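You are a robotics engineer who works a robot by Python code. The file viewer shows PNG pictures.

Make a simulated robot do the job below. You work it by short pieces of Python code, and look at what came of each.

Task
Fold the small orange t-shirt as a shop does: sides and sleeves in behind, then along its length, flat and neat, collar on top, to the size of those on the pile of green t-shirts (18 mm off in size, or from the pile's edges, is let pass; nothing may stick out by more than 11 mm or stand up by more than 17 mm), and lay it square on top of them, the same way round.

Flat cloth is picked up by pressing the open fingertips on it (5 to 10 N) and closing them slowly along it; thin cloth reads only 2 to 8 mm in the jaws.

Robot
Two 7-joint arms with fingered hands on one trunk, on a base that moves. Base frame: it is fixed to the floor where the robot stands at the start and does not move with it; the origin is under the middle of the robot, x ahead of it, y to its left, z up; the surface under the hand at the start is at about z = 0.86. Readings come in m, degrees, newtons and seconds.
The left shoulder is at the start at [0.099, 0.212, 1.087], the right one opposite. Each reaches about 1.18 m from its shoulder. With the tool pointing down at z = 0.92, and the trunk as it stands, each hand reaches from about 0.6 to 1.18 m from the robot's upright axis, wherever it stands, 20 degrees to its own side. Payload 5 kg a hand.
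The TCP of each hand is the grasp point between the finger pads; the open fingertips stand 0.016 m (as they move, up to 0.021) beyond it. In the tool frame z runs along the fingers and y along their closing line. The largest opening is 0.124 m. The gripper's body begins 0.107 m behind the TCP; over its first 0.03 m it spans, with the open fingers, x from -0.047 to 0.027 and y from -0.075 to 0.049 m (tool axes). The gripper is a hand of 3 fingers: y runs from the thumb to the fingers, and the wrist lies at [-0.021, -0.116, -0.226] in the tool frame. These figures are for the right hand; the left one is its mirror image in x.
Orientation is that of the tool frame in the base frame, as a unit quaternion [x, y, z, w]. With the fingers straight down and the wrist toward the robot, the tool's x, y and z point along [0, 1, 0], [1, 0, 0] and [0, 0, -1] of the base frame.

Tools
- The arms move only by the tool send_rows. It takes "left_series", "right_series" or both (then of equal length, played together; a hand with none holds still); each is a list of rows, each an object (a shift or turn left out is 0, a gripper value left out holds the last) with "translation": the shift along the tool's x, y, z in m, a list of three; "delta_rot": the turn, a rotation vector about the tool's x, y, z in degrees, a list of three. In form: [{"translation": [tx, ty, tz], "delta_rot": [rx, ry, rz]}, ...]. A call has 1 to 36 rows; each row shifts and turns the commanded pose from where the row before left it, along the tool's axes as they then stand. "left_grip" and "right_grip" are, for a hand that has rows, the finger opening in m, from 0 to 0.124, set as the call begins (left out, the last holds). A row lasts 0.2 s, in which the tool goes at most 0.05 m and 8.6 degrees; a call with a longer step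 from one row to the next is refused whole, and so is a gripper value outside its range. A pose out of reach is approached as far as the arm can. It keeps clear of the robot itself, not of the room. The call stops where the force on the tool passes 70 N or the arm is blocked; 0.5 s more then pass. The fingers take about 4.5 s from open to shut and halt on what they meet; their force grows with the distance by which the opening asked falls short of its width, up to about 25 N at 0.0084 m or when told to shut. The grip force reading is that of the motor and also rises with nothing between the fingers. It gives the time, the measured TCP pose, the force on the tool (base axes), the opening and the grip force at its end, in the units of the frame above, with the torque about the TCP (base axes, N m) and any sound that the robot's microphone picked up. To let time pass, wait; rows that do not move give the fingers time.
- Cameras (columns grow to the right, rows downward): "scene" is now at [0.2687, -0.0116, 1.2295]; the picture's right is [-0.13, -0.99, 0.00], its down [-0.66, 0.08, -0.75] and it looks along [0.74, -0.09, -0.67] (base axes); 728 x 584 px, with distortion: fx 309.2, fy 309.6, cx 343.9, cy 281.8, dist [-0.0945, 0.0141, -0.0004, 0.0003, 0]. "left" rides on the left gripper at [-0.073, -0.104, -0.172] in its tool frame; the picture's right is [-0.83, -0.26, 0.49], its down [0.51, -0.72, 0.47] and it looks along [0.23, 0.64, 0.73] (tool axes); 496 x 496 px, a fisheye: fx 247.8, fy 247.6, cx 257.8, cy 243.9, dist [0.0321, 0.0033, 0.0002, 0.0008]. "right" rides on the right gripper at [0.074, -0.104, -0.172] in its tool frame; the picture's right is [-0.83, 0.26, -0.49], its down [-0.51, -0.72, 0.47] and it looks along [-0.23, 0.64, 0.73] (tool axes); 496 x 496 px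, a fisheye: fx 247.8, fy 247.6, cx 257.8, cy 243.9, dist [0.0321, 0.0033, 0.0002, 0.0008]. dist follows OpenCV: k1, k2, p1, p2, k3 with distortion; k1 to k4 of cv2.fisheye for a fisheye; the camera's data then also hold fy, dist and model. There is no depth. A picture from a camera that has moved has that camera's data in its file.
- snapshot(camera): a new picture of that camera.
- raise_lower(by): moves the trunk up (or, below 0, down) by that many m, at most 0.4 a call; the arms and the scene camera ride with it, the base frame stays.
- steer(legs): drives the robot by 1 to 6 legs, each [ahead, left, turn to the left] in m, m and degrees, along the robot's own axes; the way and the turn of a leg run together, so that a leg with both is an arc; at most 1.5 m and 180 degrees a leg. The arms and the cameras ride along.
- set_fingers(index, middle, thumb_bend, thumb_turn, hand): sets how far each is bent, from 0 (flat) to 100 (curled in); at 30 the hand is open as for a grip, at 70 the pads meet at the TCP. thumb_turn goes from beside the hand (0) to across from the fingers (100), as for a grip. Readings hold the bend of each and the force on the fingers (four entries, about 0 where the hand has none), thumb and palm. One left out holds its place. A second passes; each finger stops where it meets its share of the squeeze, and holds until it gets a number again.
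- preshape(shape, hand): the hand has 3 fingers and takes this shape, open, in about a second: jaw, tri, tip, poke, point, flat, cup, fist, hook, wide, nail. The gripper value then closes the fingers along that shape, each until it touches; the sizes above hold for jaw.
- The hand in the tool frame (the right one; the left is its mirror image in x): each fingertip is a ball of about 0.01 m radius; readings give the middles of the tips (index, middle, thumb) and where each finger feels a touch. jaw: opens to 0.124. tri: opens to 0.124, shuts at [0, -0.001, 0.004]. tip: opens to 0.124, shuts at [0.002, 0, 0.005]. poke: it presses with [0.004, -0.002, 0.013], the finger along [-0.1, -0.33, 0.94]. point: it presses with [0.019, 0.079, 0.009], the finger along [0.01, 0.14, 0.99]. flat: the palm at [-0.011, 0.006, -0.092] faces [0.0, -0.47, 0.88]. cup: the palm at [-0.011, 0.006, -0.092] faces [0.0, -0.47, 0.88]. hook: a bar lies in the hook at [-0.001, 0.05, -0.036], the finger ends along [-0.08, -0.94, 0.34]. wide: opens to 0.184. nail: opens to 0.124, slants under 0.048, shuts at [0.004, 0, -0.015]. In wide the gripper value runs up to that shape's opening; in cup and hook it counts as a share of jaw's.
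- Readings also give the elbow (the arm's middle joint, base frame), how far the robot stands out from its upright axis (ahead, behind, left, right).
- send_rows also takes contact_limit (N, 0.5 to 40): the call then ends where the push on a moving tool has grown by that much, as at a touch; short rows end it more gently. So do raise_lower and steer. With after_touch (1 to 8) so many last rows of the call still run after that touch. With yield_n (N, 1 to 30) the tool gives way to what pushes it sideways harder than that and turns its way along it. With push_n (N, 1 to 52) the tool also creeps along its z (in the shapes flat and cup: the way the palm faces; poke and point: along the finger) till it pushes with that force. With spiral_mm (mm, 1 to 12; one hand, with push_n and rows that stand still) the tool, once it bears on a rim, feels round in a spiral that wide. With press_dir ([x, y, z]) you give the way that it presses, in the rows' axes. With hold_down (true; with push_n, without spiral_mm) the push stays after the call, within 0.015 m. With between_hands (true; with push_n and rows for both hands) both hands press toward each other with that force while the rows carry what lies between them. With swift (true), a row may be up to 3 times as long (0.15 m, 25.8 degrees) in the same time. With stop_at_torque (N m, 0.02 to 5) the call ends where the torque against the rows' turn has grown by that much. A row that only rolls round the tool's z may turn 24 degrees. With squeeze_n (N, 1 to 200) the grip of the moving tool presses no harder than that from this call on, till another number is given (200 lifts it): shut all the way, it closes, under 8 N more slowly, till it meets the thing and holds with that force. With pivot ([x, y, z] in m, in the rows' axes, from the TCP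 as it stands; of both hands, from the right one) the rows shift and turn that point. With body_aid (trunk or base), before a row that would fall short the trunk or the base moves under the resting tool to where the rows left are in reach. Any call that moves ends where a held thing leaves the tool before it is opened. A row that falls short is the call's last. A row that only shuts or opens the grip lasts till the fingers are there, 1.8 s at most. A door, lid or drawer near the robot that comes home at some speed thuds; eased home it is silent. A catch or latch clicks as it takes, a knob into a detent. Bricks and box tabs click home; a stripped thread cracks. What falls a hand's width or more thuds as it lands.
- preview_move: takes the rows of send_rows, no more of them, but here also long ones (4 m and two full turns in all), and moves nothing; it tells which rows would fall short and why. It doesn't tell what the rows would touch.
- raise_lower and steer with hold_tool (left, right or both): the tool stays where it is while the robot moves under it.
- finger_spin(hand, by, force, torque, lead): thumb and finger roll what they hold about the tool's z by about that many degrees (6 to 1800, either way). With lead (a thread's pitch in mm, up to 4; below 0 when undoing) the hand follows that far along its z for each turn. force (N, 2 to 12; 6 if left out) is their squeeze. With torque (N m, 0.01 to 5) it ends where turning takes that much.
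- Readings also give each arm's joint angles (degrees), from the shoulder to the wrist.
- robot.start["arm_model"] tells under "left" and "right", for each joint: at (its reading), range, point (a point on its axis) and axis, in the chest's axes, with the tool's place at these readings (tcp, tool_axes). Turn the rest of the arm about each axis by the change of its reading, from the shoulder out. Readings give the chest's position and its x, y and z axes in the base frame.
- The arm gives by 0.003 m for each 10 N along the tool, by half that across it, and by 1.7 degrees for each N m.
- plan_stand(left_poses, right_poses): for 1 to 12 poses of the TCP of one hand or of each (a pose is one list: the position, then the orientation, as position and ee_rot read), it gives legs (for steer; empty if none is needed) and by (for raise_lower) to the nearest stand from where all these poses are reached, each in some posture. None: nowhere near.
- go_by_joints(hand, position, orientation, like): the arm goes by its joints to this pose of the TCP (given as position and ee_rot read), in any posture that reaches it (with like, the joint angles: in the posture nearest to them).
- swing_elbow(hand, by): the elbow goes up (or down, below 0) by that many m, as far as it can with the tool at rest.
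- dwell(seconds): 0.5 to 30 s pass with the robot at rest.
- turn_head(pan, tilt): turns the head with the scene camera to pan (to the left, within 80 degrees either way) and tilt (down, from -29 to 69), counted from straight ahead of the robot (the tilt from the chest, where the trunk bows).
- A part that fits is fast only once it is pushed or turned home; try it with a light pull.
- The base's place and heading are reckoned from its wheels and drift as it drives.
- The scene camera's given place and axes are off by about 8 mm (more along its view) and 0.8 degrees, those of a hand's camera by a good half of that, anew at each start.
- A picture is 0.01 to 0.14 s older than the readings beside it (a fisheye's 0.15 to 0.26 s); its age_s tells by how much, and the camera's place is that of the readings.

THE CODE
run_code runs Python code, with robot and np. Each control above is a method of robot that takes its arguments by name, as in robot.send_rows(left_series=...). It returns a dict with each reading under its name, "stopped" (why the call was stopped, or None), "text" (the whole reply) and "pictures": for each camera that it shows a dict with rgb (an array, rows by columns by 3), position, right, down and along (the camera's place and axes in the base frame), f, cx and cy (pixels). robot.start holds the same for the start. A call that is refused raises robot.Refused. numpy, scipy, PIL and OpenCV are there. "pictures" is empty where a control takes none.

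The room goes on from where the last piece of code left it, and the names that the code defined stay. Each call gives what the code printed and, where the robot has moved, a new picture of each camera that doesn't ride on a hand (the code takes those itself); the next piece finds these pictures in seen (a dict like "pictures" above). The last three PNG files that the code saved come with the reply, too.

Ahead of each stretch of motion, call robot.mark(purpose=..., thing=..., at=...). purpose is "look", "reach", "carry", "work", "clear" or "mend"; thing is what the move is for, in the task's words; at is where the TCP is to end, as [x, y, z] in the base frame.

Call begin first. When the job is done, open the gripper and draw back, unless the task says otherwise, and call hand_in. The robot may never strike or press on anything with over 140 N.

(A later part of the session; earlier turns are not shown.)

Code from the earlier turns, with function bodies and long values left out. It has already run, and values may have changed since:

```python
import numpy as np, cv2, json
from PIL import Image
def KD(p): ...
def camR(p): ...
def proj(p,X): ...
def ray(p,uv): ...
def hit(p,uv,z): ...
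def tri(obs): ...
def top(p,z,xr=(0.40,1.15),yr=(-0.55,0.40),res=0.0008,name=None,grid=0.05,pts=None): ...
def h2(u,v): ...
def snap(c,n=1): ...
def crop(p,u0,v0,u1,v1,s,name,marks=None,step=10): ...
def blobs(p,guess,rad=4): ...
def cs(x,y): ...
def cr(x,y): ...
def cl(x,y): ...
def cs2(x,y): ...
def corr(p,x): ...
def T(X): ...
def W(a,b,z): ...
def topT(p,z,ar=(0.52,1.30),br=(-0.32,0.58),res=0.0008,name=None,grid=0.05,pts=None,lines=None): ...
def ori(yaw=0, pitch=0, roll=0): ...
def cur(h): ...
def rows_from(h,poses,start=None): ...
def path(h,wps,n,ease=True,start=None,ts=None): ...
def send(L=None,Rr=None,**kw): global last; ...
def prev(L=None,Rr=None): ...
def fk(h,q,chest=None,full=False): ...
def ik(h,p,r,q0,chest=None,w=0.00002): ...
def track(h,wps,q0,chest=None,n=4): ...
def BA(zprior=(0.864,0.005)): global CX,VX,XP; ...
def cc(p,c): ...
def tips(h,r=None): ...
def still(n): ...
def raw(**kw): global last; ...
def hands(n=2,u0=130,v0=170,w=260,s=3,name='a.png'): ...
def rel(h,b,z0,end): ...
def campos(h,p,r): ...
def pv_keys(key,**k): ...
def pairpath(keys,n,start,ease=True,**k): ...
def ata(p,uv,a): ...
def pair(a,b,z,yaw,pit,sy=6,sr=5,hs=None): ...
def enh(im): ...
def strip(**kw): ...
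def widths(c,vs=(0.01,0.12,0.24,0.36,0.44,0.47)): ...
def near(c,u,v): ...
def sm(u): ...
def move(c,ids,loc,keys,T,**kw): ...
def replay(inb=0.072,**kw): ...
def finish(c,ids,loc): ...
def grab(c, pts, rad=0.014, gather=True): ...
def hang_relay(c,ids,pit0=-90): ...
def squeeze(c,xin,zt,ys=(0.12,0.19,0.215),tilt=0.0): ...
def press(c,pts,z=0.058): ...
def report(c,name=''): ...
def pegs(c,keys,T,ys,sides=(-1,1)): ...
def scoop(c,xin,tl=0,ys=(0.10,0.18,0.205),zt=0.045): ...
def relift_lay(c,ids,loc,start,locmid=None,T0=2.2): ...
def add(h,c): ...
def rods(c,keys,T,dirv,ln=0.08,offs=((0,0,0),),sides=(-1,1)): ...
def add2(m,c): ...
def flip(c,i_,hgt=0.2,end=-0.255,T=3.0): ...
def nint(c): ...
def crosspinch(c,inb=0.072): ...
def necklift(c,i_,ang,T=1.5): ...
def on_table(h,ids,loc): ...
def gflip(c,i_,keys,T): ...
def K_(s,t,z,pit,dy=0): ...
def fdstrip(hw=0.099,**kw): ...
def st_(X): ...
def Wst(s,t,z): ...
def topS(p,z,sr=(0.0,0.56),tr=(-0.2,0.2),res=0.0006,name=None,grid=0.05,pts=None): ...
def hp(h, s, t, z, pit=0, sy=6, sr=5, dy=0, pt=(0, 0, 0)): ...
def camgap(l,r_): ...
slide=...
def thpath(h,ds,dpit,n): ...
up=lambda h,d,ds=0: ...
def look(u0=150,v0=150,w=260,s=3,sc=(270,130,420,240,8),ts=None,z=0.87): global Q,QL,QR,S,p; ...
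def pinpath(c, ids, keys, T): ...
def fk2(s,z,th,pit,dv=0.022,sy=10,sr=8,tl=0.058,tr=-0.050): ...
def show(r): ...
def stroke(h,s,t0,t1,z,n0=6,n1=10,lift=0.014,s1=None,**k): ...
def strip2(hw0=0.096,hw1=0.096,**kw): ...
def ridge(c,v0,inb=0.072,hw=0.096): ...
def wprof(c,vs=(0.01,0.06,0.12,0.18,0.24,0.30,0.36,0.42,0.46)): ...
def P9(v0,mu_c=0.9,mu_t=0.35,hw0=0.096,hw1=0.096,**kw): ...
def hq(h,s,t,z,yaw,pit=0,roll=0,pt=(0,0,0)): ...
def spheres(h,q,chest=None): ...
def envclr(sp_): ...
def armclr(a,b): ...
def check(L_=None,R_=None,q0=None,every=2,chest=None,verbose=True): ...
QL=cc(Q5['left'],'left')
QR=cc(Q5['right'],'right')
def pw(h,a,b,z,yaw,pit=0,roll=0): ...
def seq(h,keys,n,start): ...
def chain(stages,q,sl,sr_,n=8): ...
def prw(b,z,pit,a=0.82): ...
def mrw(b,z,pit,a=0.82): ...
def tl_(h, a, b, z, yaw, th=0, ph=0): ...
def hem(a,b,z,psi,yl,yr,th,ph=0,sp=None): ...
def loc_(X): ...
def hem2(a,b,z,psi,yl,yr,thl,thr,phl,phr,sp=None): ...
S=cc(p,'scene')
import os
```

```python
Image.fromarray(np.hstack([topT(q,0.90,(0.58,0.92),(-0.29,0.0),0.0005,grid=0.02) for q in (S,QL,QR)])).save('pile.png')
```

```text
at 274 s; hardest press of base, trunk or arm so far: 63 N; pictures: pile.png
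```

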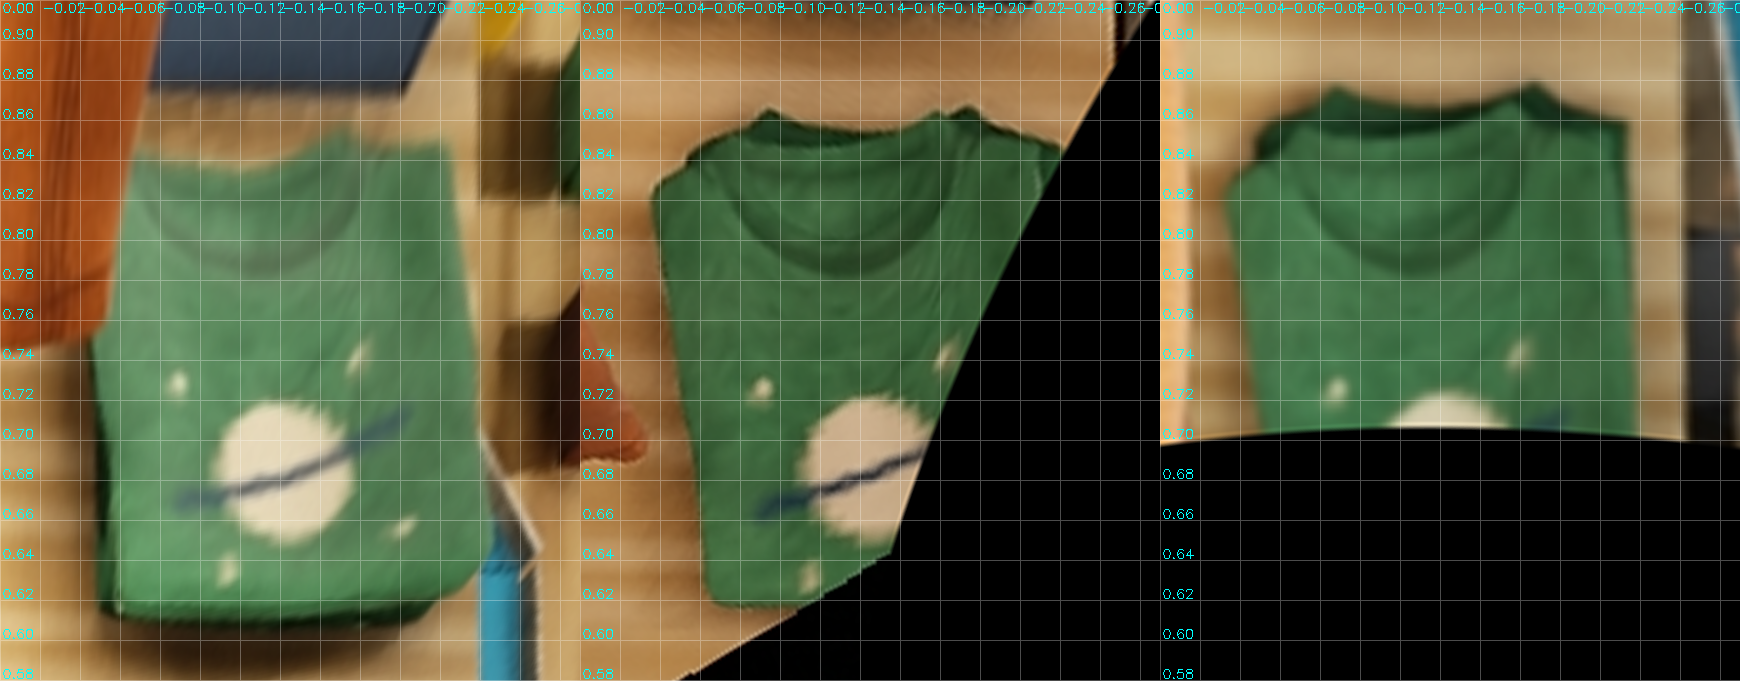

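```python
SP=0.232
ac=0.892
k1_=[hem2(0.875,0.048,1.305,90,10,-8,8,32,20,5),hem2(ac,0.062,1.268,90,10,-8,8,32,20,6),hem2(ac,0.135,1.22,90,10,-8,7,32,19,6),hem2(ac,0.21,1.162,90,10,-9,6,31,17,6)]
k2_=[hem2(ac,0.29,1.085,90,10,-10,5,30,15,6),hem2(ac,0.385,0.975,90,10,-11,3,26,11,6),hem2(ac,0.425,0.915,90,10,-12,2,22,8,6),hem2(ac,0.434,0.893,90,10,-12,2,20,7,6)]
L_=path('left',[k[0] for k in k1_],20); R_=path('right',[k[1] for k in k1_],20); q_=check(L_,R_)
L2=path('left',[k[0] for k in k2_],16,start=k1_[-1][0]); R2=path('right',[k[1] for k in k2_],16,start=k1_[-1][1]); check(L2,R2,q0=q_)
r=prev(L_+L2,R_+R2)
```

```text
check {'arm': (0.073, 'hand-wrist', 19), 'left': (0.305, 'elbow-table', 19), 'right': (0.148, 'elbow-pile', 19)} ikerr 0.0 q [140.0, 22.0, -75.0, 101.0, 55.0, -87.0, 64.0] [131.0, 35.0, -64.0, 73.0, 60.0, -76.0, 75.0]
check {'arm': (0.047, 'hand-wrist', 15), 'left': (0.07, 'thumb-table', 15), 'right': (0.066, 'thumb-table', 15)} ikerr 0.0 q [121.0, 42.0, -81.0, 100.0, 54.0, -66.0, 50.0] [121.0, 8.0, -77.0, 49.0, 44.0, -68.0, 84.0]
every row is in reach
left fingertips at the last pose, as now bent (base frame): [[0.894, 0.099, 0.892], [0.893, 0.124, 0.889], [0.875, 0.11, 0.89]]
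right fingertips at the last pose, as now bent (base frame): [[1.106, 0.024, 0.887], [1.095, 0.007, 0.881], [1.087, 0.027, 0.885]]
at 274 s; hardest press of base, trunk or arm so far: 63 N; pictures: scene
```

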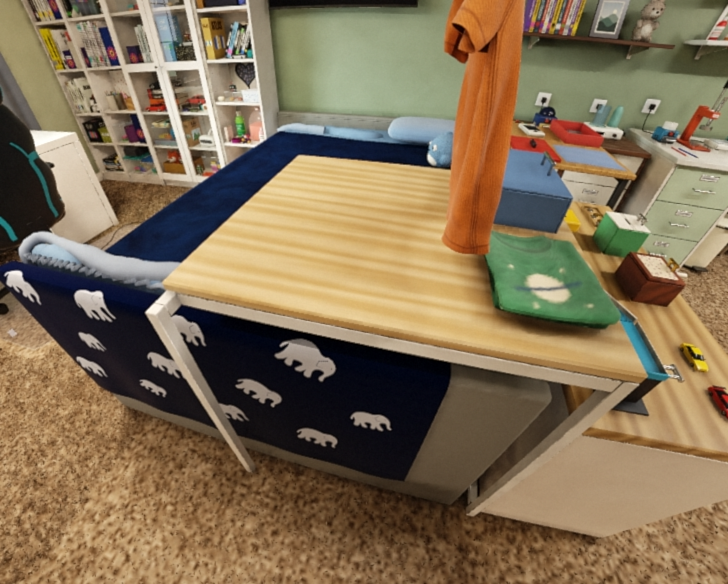

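```python
robot.mark(purpose='mend',thing='orange t-shirt: lay it out flat, face up',at=[float(x) for x in k2_[-1][0][0]])
r=send(L_,R_)
look(100,100,396,2,sc=(280,40,520,320,4))
```

```text
t 278.1 stopped None
left T [0.7755 0.2103 1.1624] z [ 0.29  0.11 -0.95] y [0.94 0.17 0.3 ] F [1.9 0.3 0.1] gap 0.0 gf 24.7 ff [0.0, 0.1, 0.1, 0.1, 0.0, 0.0]
right T [1.0086 0.2091 1.1583] z [ 0.1   0.51 -0.85] y [ 0.99 -0.14  0.03] F [-0.6  0.1 -0.7] gap 0.0 gf 24.9 ff [0.0, 0.1, 0.0, 0.0, 0.0, 0.0]
  elbows [0.356 0.538 1.222] [ 0.644 -0.23   1.13 ] j [143.0, 23.0, -78.0, 101.0, 57.0, -85.0, 65.0] [130.0, 34.0, -64.0, 73.0, 59.0, -76.0, 75.0]
at 279 s; hardest press of base, trunk or arm so far: 63 N; pictures: scene, a.png, s.png
```

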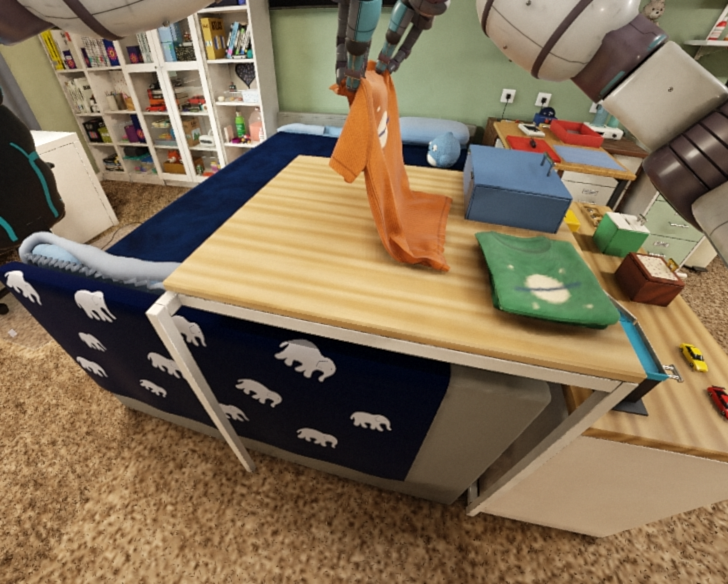

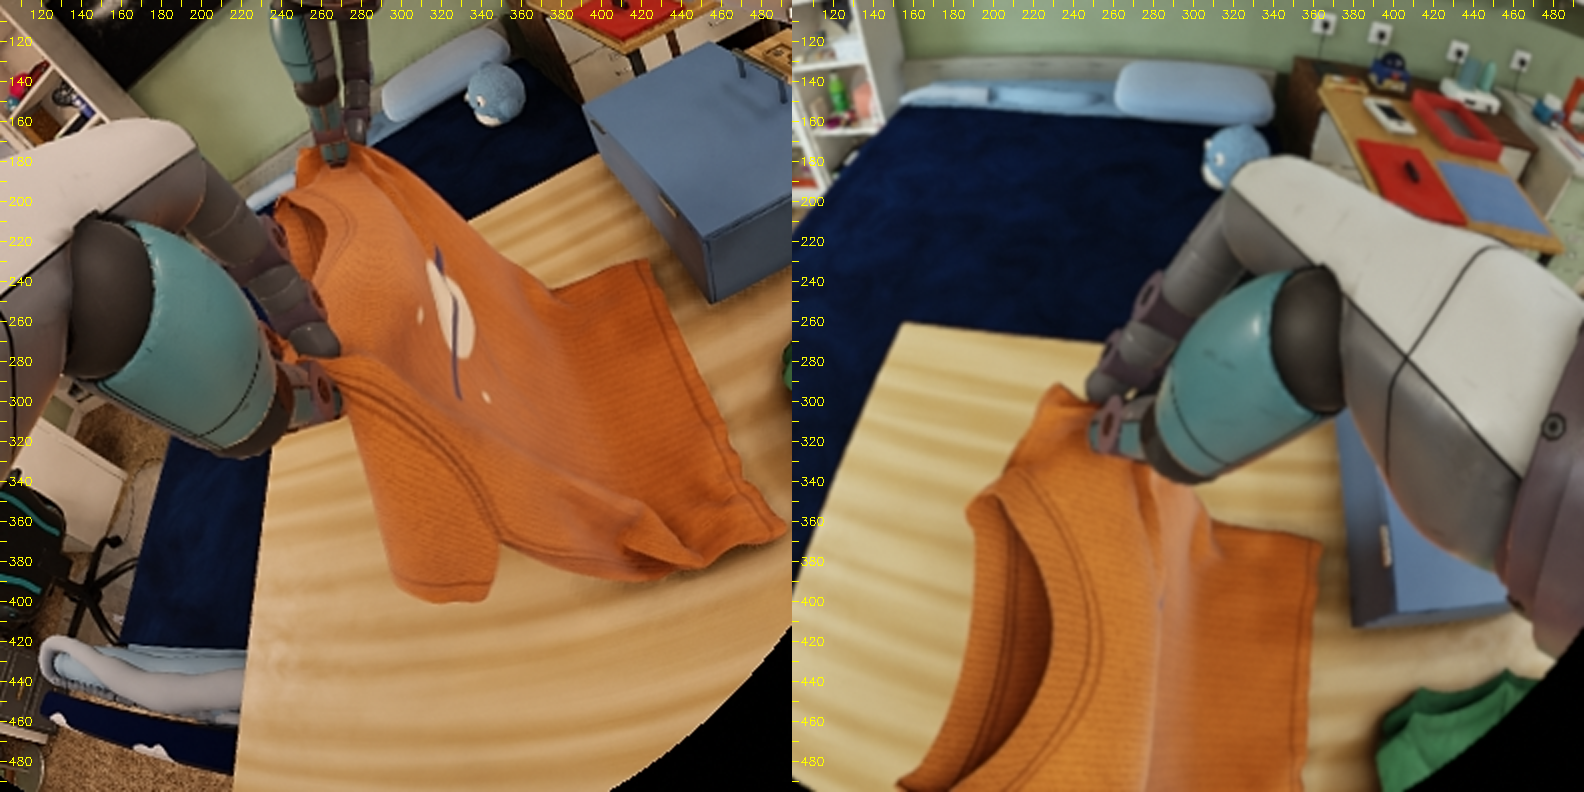

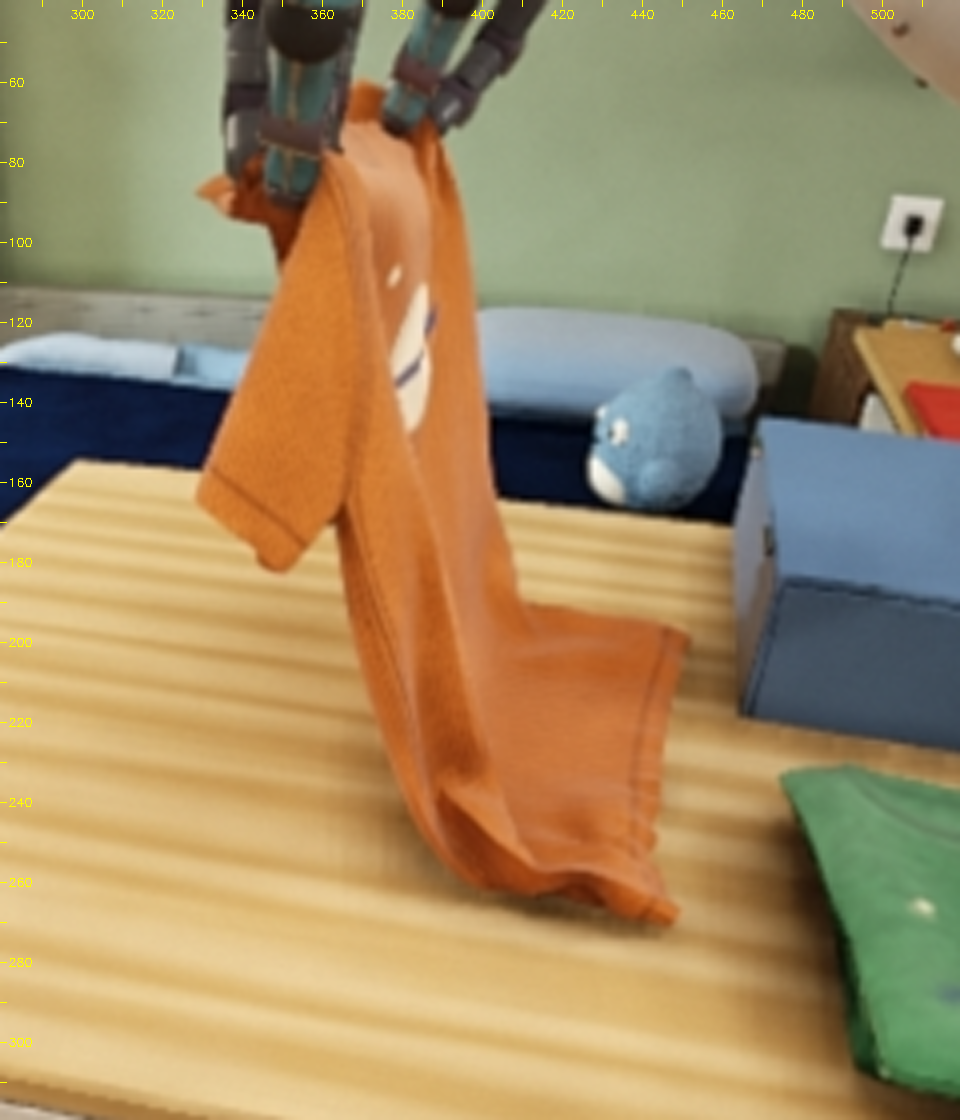

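```python
print([T(x).round(3) for x in hit(S,[(451,199),(449,268),(443,245)],0.868)])
r=send(L2,R2)
look(100,100,396,2,sc=(220,130,500,300,5))
topT(S,0.869,(0.62,1.16),(-0.06,0.54),0.0007,name='b.png')
```

```text
[array([1.038, 0.006, 0.868]), array([0.738, 0.011, 0.868]), array([0.813, 0.024, 0.868])]
t 282.6 stopped None
left T [0.776  0.434  0.8934] z [ 0.13  0.03 -0.99] y [0.97 0.18 0.13] F [ 1.2 -0.1  0. ] gap 0.0 gf 24.7 ff [0.0, 0.1, 0.0, 0.1, 0.1, 0.0]
right T [1.0059 0.434  0.8896] z [ 0.1   0.35 -0.93] y [ 0.98 -0.19  0.03] F [-0.4  0.3 -0.4] gap 0.0 gf 25.2 ff [0.0, 0.0, 0.0, 0.1, 0.1, 0.0]
  elbows [0.249 0.65  1.075] [ 0.626 -0.01   1.048] j [124.0, 42.0, -85.0, 100.0, 55.0, -64.0, 52.0] [120.0, 8.0, -75.0, 49.0, 43.0, -68.0, 84.0]
at 283 s; hardest press of base, trunk or arm so far: 63 N; pictures: scene, a.png, s.png, b.png
```

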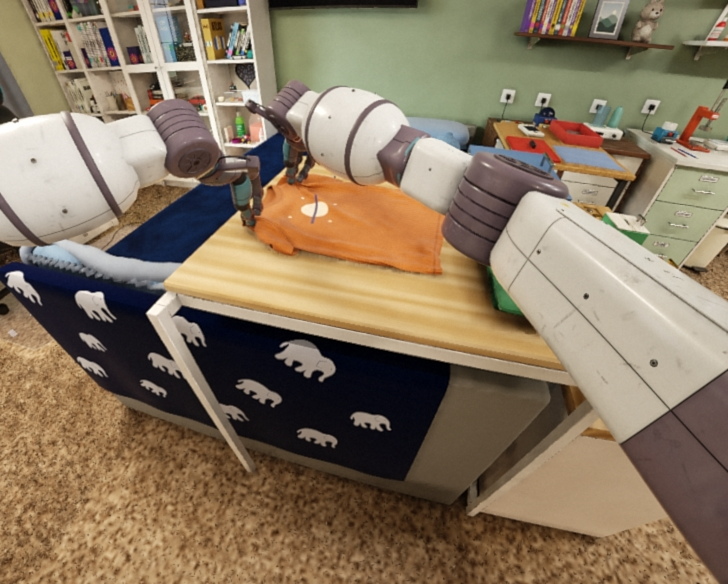

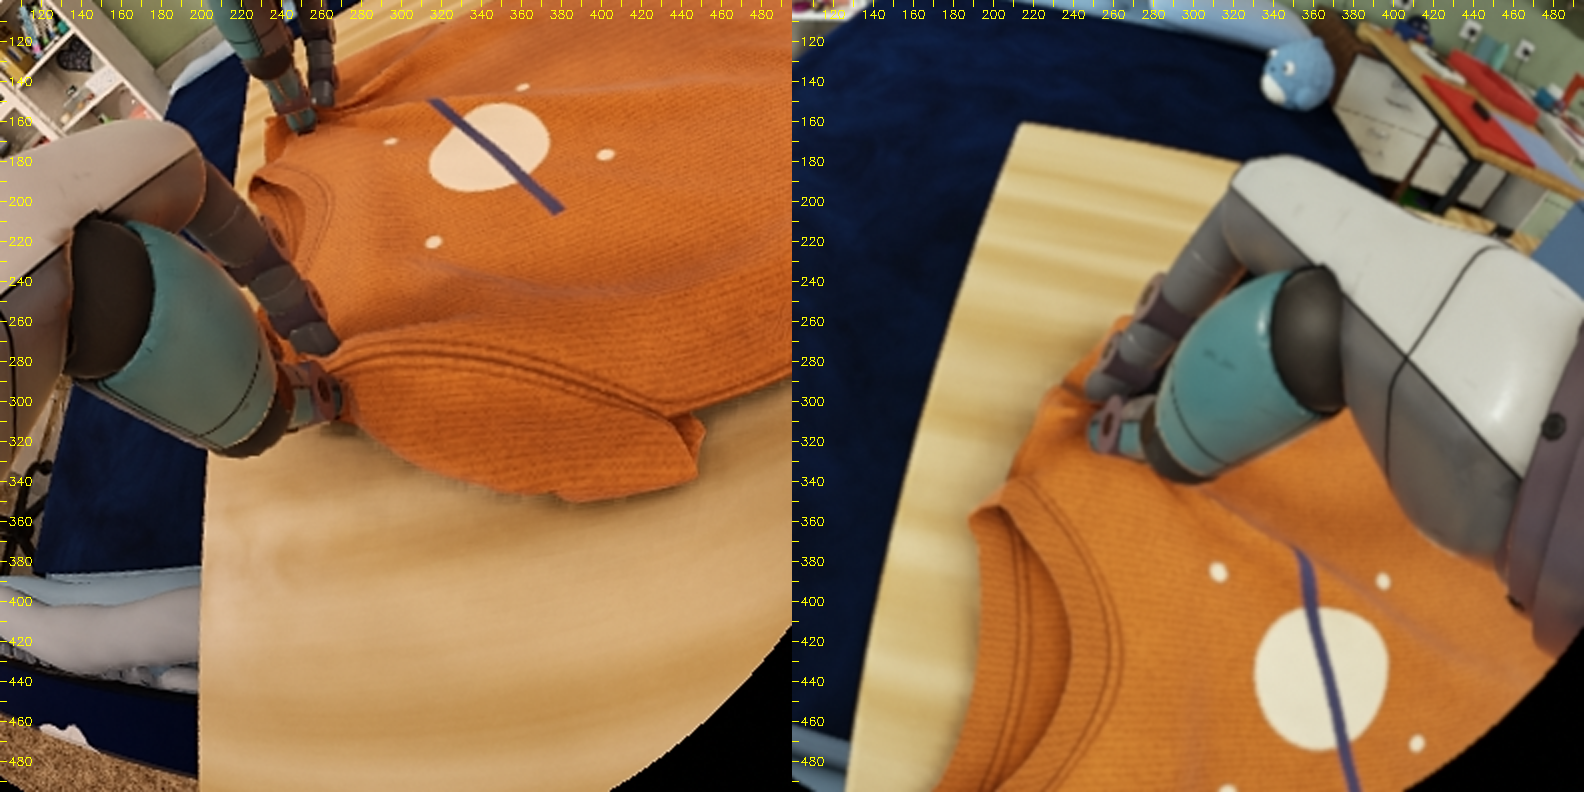

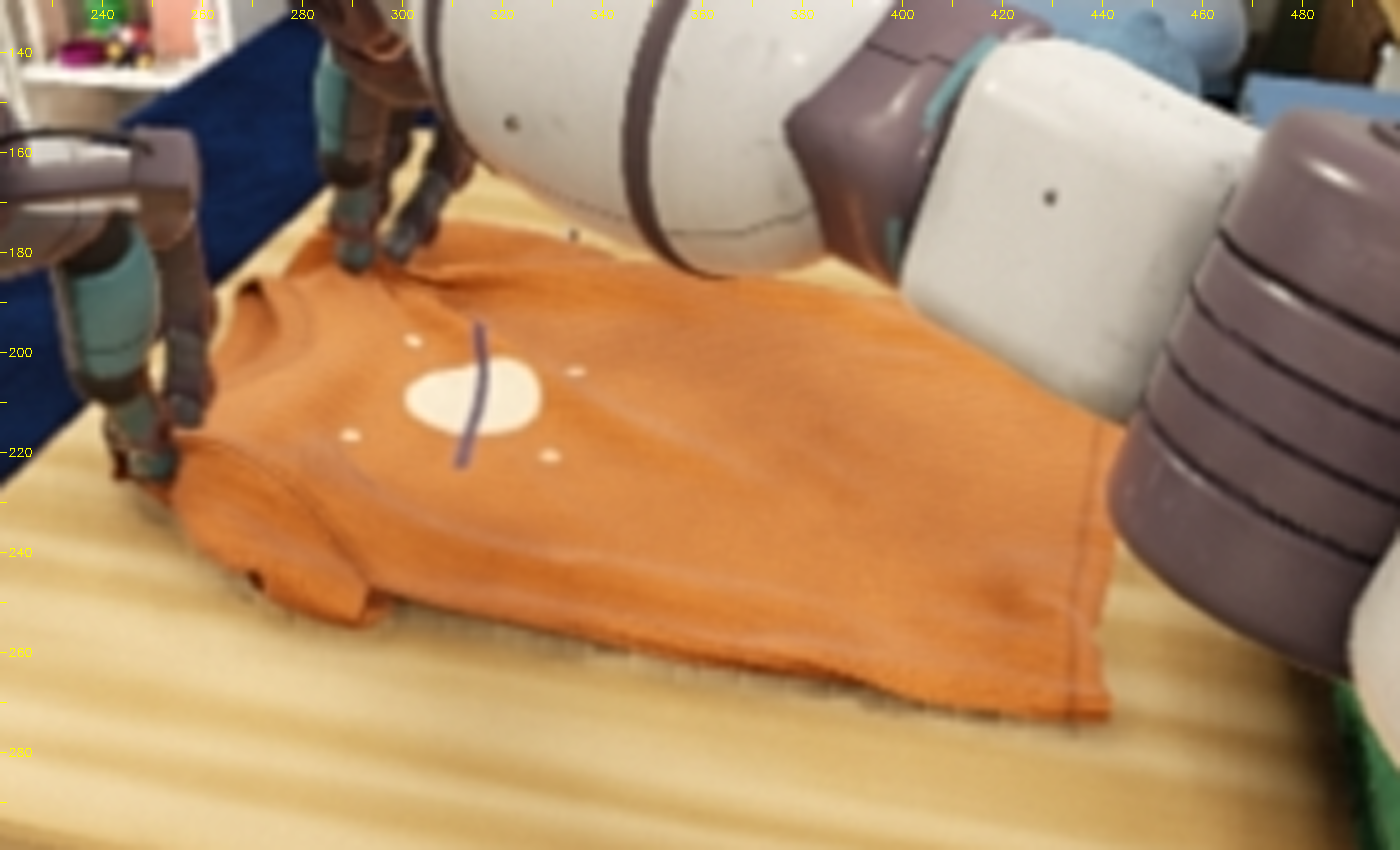

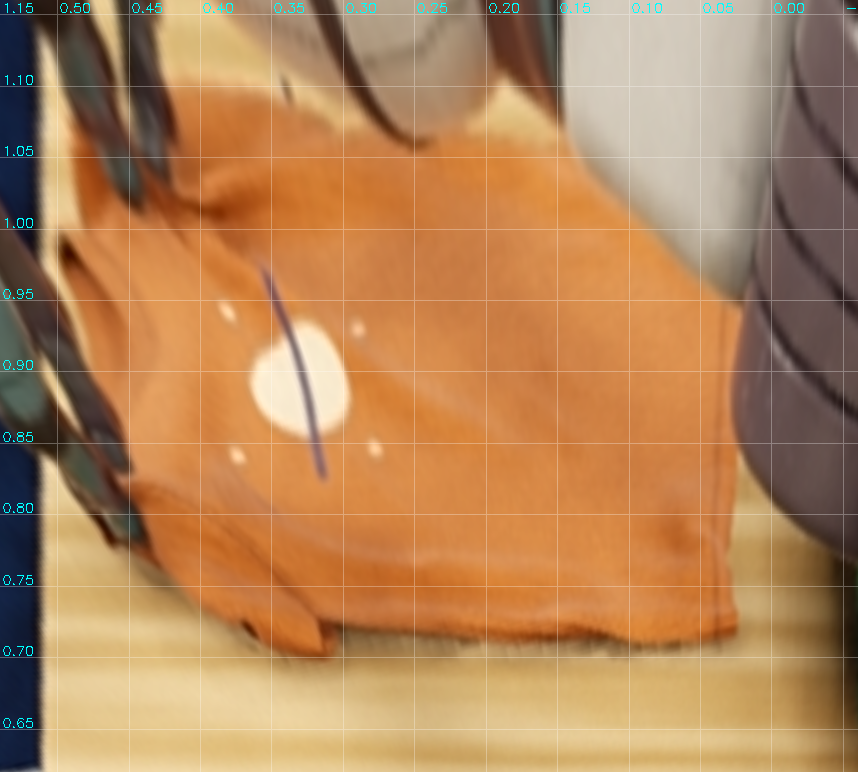

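```python
gl=tl_('left',0.776,0.436,0.884,10,0,0); gr=tl_('right',1.006,0.437,0.886,-12,12,1)
L_=path('left',[gl],5); R_=path('right',[gr],5)
dl=-gl[1].apply([0,1,0])*0.018; dr=gr[1].apply([0,1,0])*0.016; dl[2]=0; dr[2]=0
check(L_+[(gl[0]+dl,gl[1])],R_+[(gr[0]+dr,gr[1])]); r=prev(L_+[(gl[0]+dl,gl[1])],R_+[(gr[0]+dr,gr[1])])
```

```text
check {'arm': (0.021, 'cam-fore', 4), 'left': (0.067, 'thumb-table', 4), 'right': (0.065, 'thumb-table', 5)} ikerr 0.0 q [124.0, 42.0, -85.0, 98.0, 63.0, -68.0, 48.0] [124.0, -3.0, -75.0, 26.0, 48.0, -69.0, 70.0]
every row is in reach
left fingertips at the last pose, as now bent (base frame): [[0.878, 0.103, 0.881], [0.876, 0.129, 0.878], [0.859, 0.115, 0.881]]
right fingertips at the last pose, as now bent (base frame): [[1.117, 0.021, 0.878], [1.105, 0.003, 0.875], [1.098, 0.023, 0.878]]
at 283 s; hardest press of base, trunk or arm so far: 63 N; pictures: scene
```

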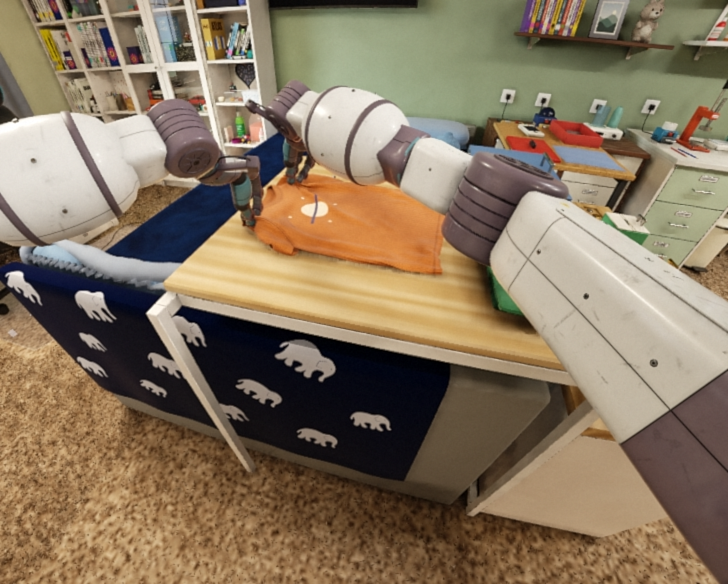

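```python
gl=tl_('left',0.776,0.436,0.884,10,0,2); gr=tl_('right',1.006,0.437,0.886,-12,16,3)
L_=path('left',[gl],4); R_=path('right',[gr],4)
robot.mark(purpose='mend',thing='orange t-shirt: set the shoulders down and smooth them out',at=[float(x) for x in gl[0]+dl])
r=send(L_,R_)
r=raw(left_series=slide('left',dl,8,2),right_series=slide('right',dr,8,2),push_n=3,left_grip=0.044,right_grip=0.044)
look(100,100,396,2,sc=(220,130,500,300,5))
```

```text
t 284.0 stopped None
left T [0.7763 0.4351 0.8845] z [ 0.03  0.   -1.  ] y [0.98 0.17 0.03] F [1.4 0.2 0.2] gap 0.0 gf 25.2 ff [0.1, 0.0, 0.0, 0.1, 0.0, 0.0]
right T [1.0063 0.4371 0.882 ] z [ 0.05  0.28 -0.96] y [ 0.98 -0.2  -0.01] F [-0.8  0.  -0.6] gap 0.0 gf 24.9 ff [0.0, 0.0, 0.0, 0.0, 0.0, 0.0]
  elbows [0.262 0.642 1.077] [0.615 0.023 1.058] j [124.0, 41.0, -85.0, 96.0, 61.0, -66.0, 48.0] [122.0, 4.0, -76.0, 41.0, 46.0, -70.0, 79.0]
t 287.3 stopped None
left T [0.7584 0.4324 0.8808] z [ 0.03  0.   -1.  ] y [0.98 0.17 0.03] F [2.2 0.  2.6] gap 0.0448 gf 0.1 ff [0.0, 0.0, 0.0, 0.0, 1.8, 0.0]
right T [1.0216 0.4347 0.8799] z [ 0.04  0.27 -0.96] y [ 0.98 -0.2  -0.01] F [-1.8  0.8  3.5] gap 0.0448 gf 0.0 ff [0.1, 0.1, 0.0, 0.0, 0.0, 0.1]
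  elbows [0.249 0.65  1.073] [0.606 0.041 1.062] j [123.0, 42.0, -85.0, 99.0, 60.0, -66.0, 49.0] [122.0, 2.0, -75.0, 35.0, 46.0, -68.0, 75.0]
at 288 s; hardest press of base, trunk or arm so far: 63 N; pictures: scene, a.png, s.png
```

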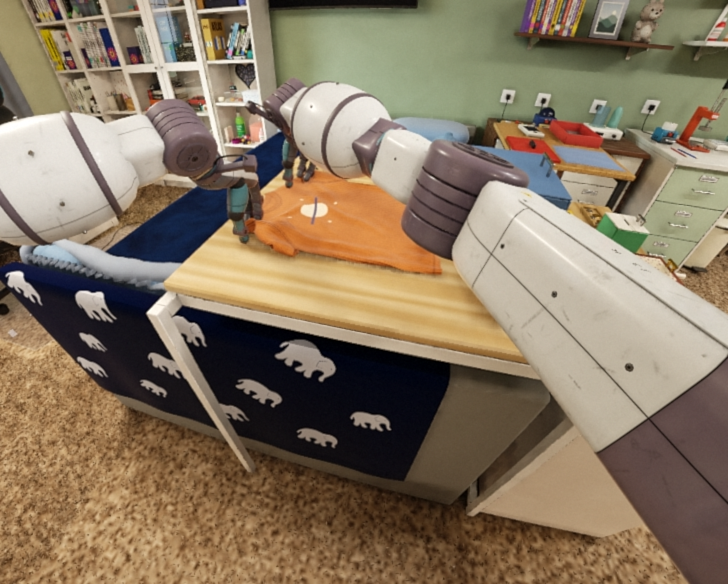

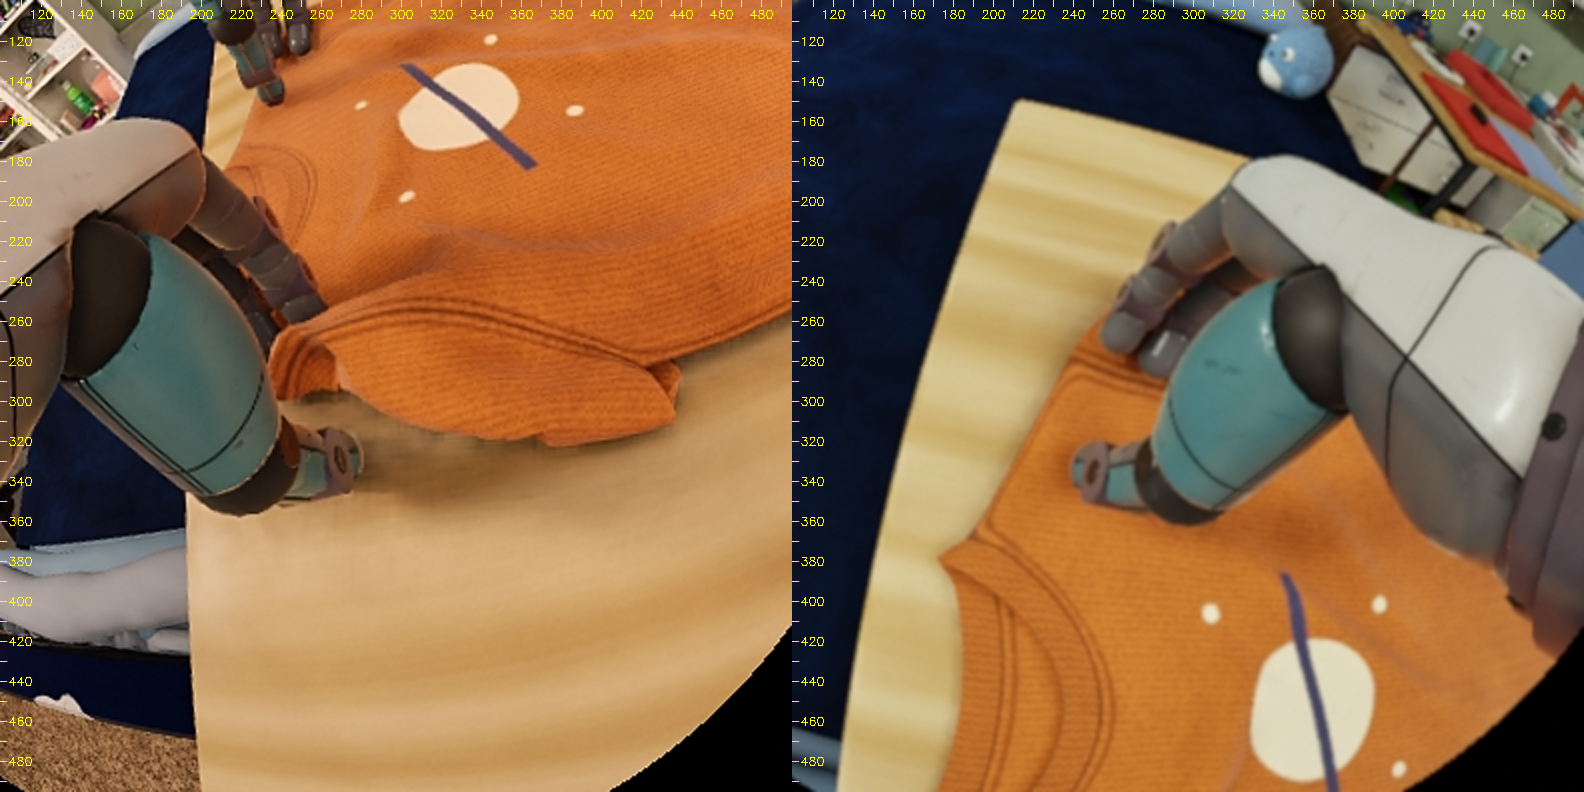

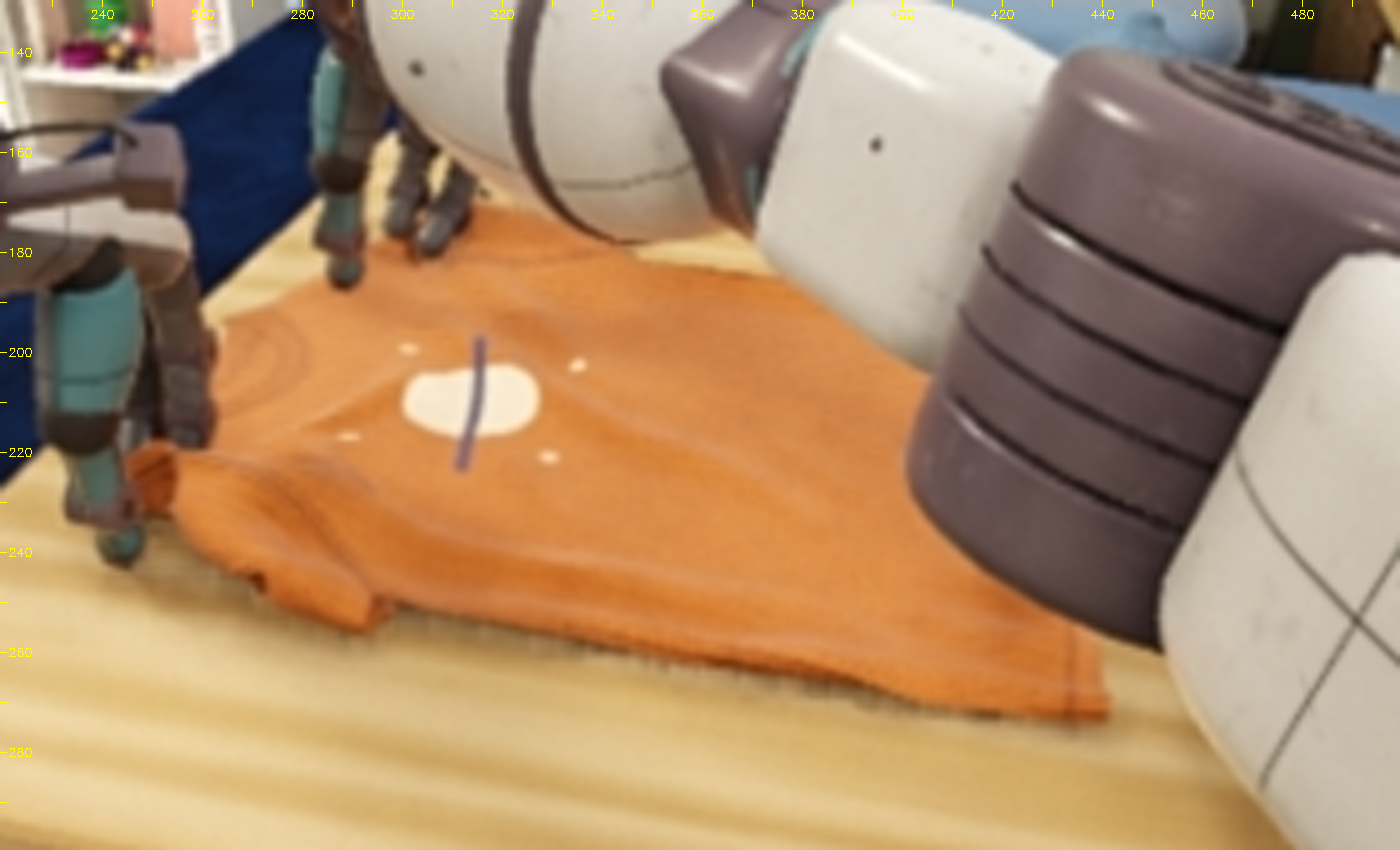

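```python
kl=[tl_('left',0.760,0.432,0.905,9,0,1),tl_('left',0.785,0.425,0.96,0,0,0)]
kr=[tl_('right',1.018,0.432,0.915,-12,16,3),tl_('right',0.94,0.27,0.99,-6,8,2),tl_('right',0.805,0.065,0.96,0,0,0)]
L_=path('left',kl,8)+[kl[-1]]*10; R_=path('right',kr,18,ts=[0.13,0.55,1]); check(L_,R_); r=prev(L_,R_)
if 'fall short' not in r['text']:
    robot.mark(purpose='reach',thing='orange t-shirt: near side fold line',at=[float(x) for x in W(0.805,0.065,0.88)])
    r=send(L_,R_)
    look(100,60,396,2,sc=(220,130,500,300,5))
    Image.fromarray(np.hstack([enh(topT(q,0.869,(0.66,1.16),(-0.02,0.52),0.0006)) for q in (QL,QR)])).save('b.png')
```

```text
check {'arm': (0.05, 'cam-fore', 0), 'left': (0.072, 'thumb-table', 0), 'right': (0.069, 'thumb-table', 0)} ikerr 0.0 q [128.0, 39.0, -81.0, 90.0, 73.0, -68.0, 32.0] [122.0, 53.0, -73.0, 114.0, 56.0, -96.0, 76.0]
every row is in reach
left fingertips at the last pose, as now bent (base frame): [[0.914, 0.077, 0.953], [0.923, 0.1, 0.953], [0.857, 0.11, 0.955]]
right fingertips at the last pose, as now bent (base frame): [[0.803, -0.247, 0.949], [0.793, -0.268, 0.949], [0.739, -0.23, 0.951]]
t 291.7 stopped None
left T [0.7853 0.4256 0.9579] z [ 0. -0. -1.] y [1. 0. 0.] F [ 0.9  0.5 -0.4] gap 0.0442 gf 0.1 ff [0.1, 0.0, 0.0, 0.0, 0.1, 0.0]
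right T [0.8047 0.066  0.9537] z [ 0.01 -0.   -1.  ] y [ 1.   -0.    0.01] F [ 0.5  0.2 -0.7] gap 0.0454 gf 0.0 ff [0.0, 0.1, 0.1, 0.0, 0.0, 0.0]
  elbows [0.275 0.634 1.106] [ 0.599 -0.375  1.073] j [128.0, 39.0, -81.0, 91.0, 73.0, -68.0, 32.0] [122.0, 53.0, -73.0, 114.0, 56.0, -97.0, 76.0]
at 292 s; hardest press of base, trunk or arm so far: 63 N; pictures: scene, a.png, s.png, b.png
```

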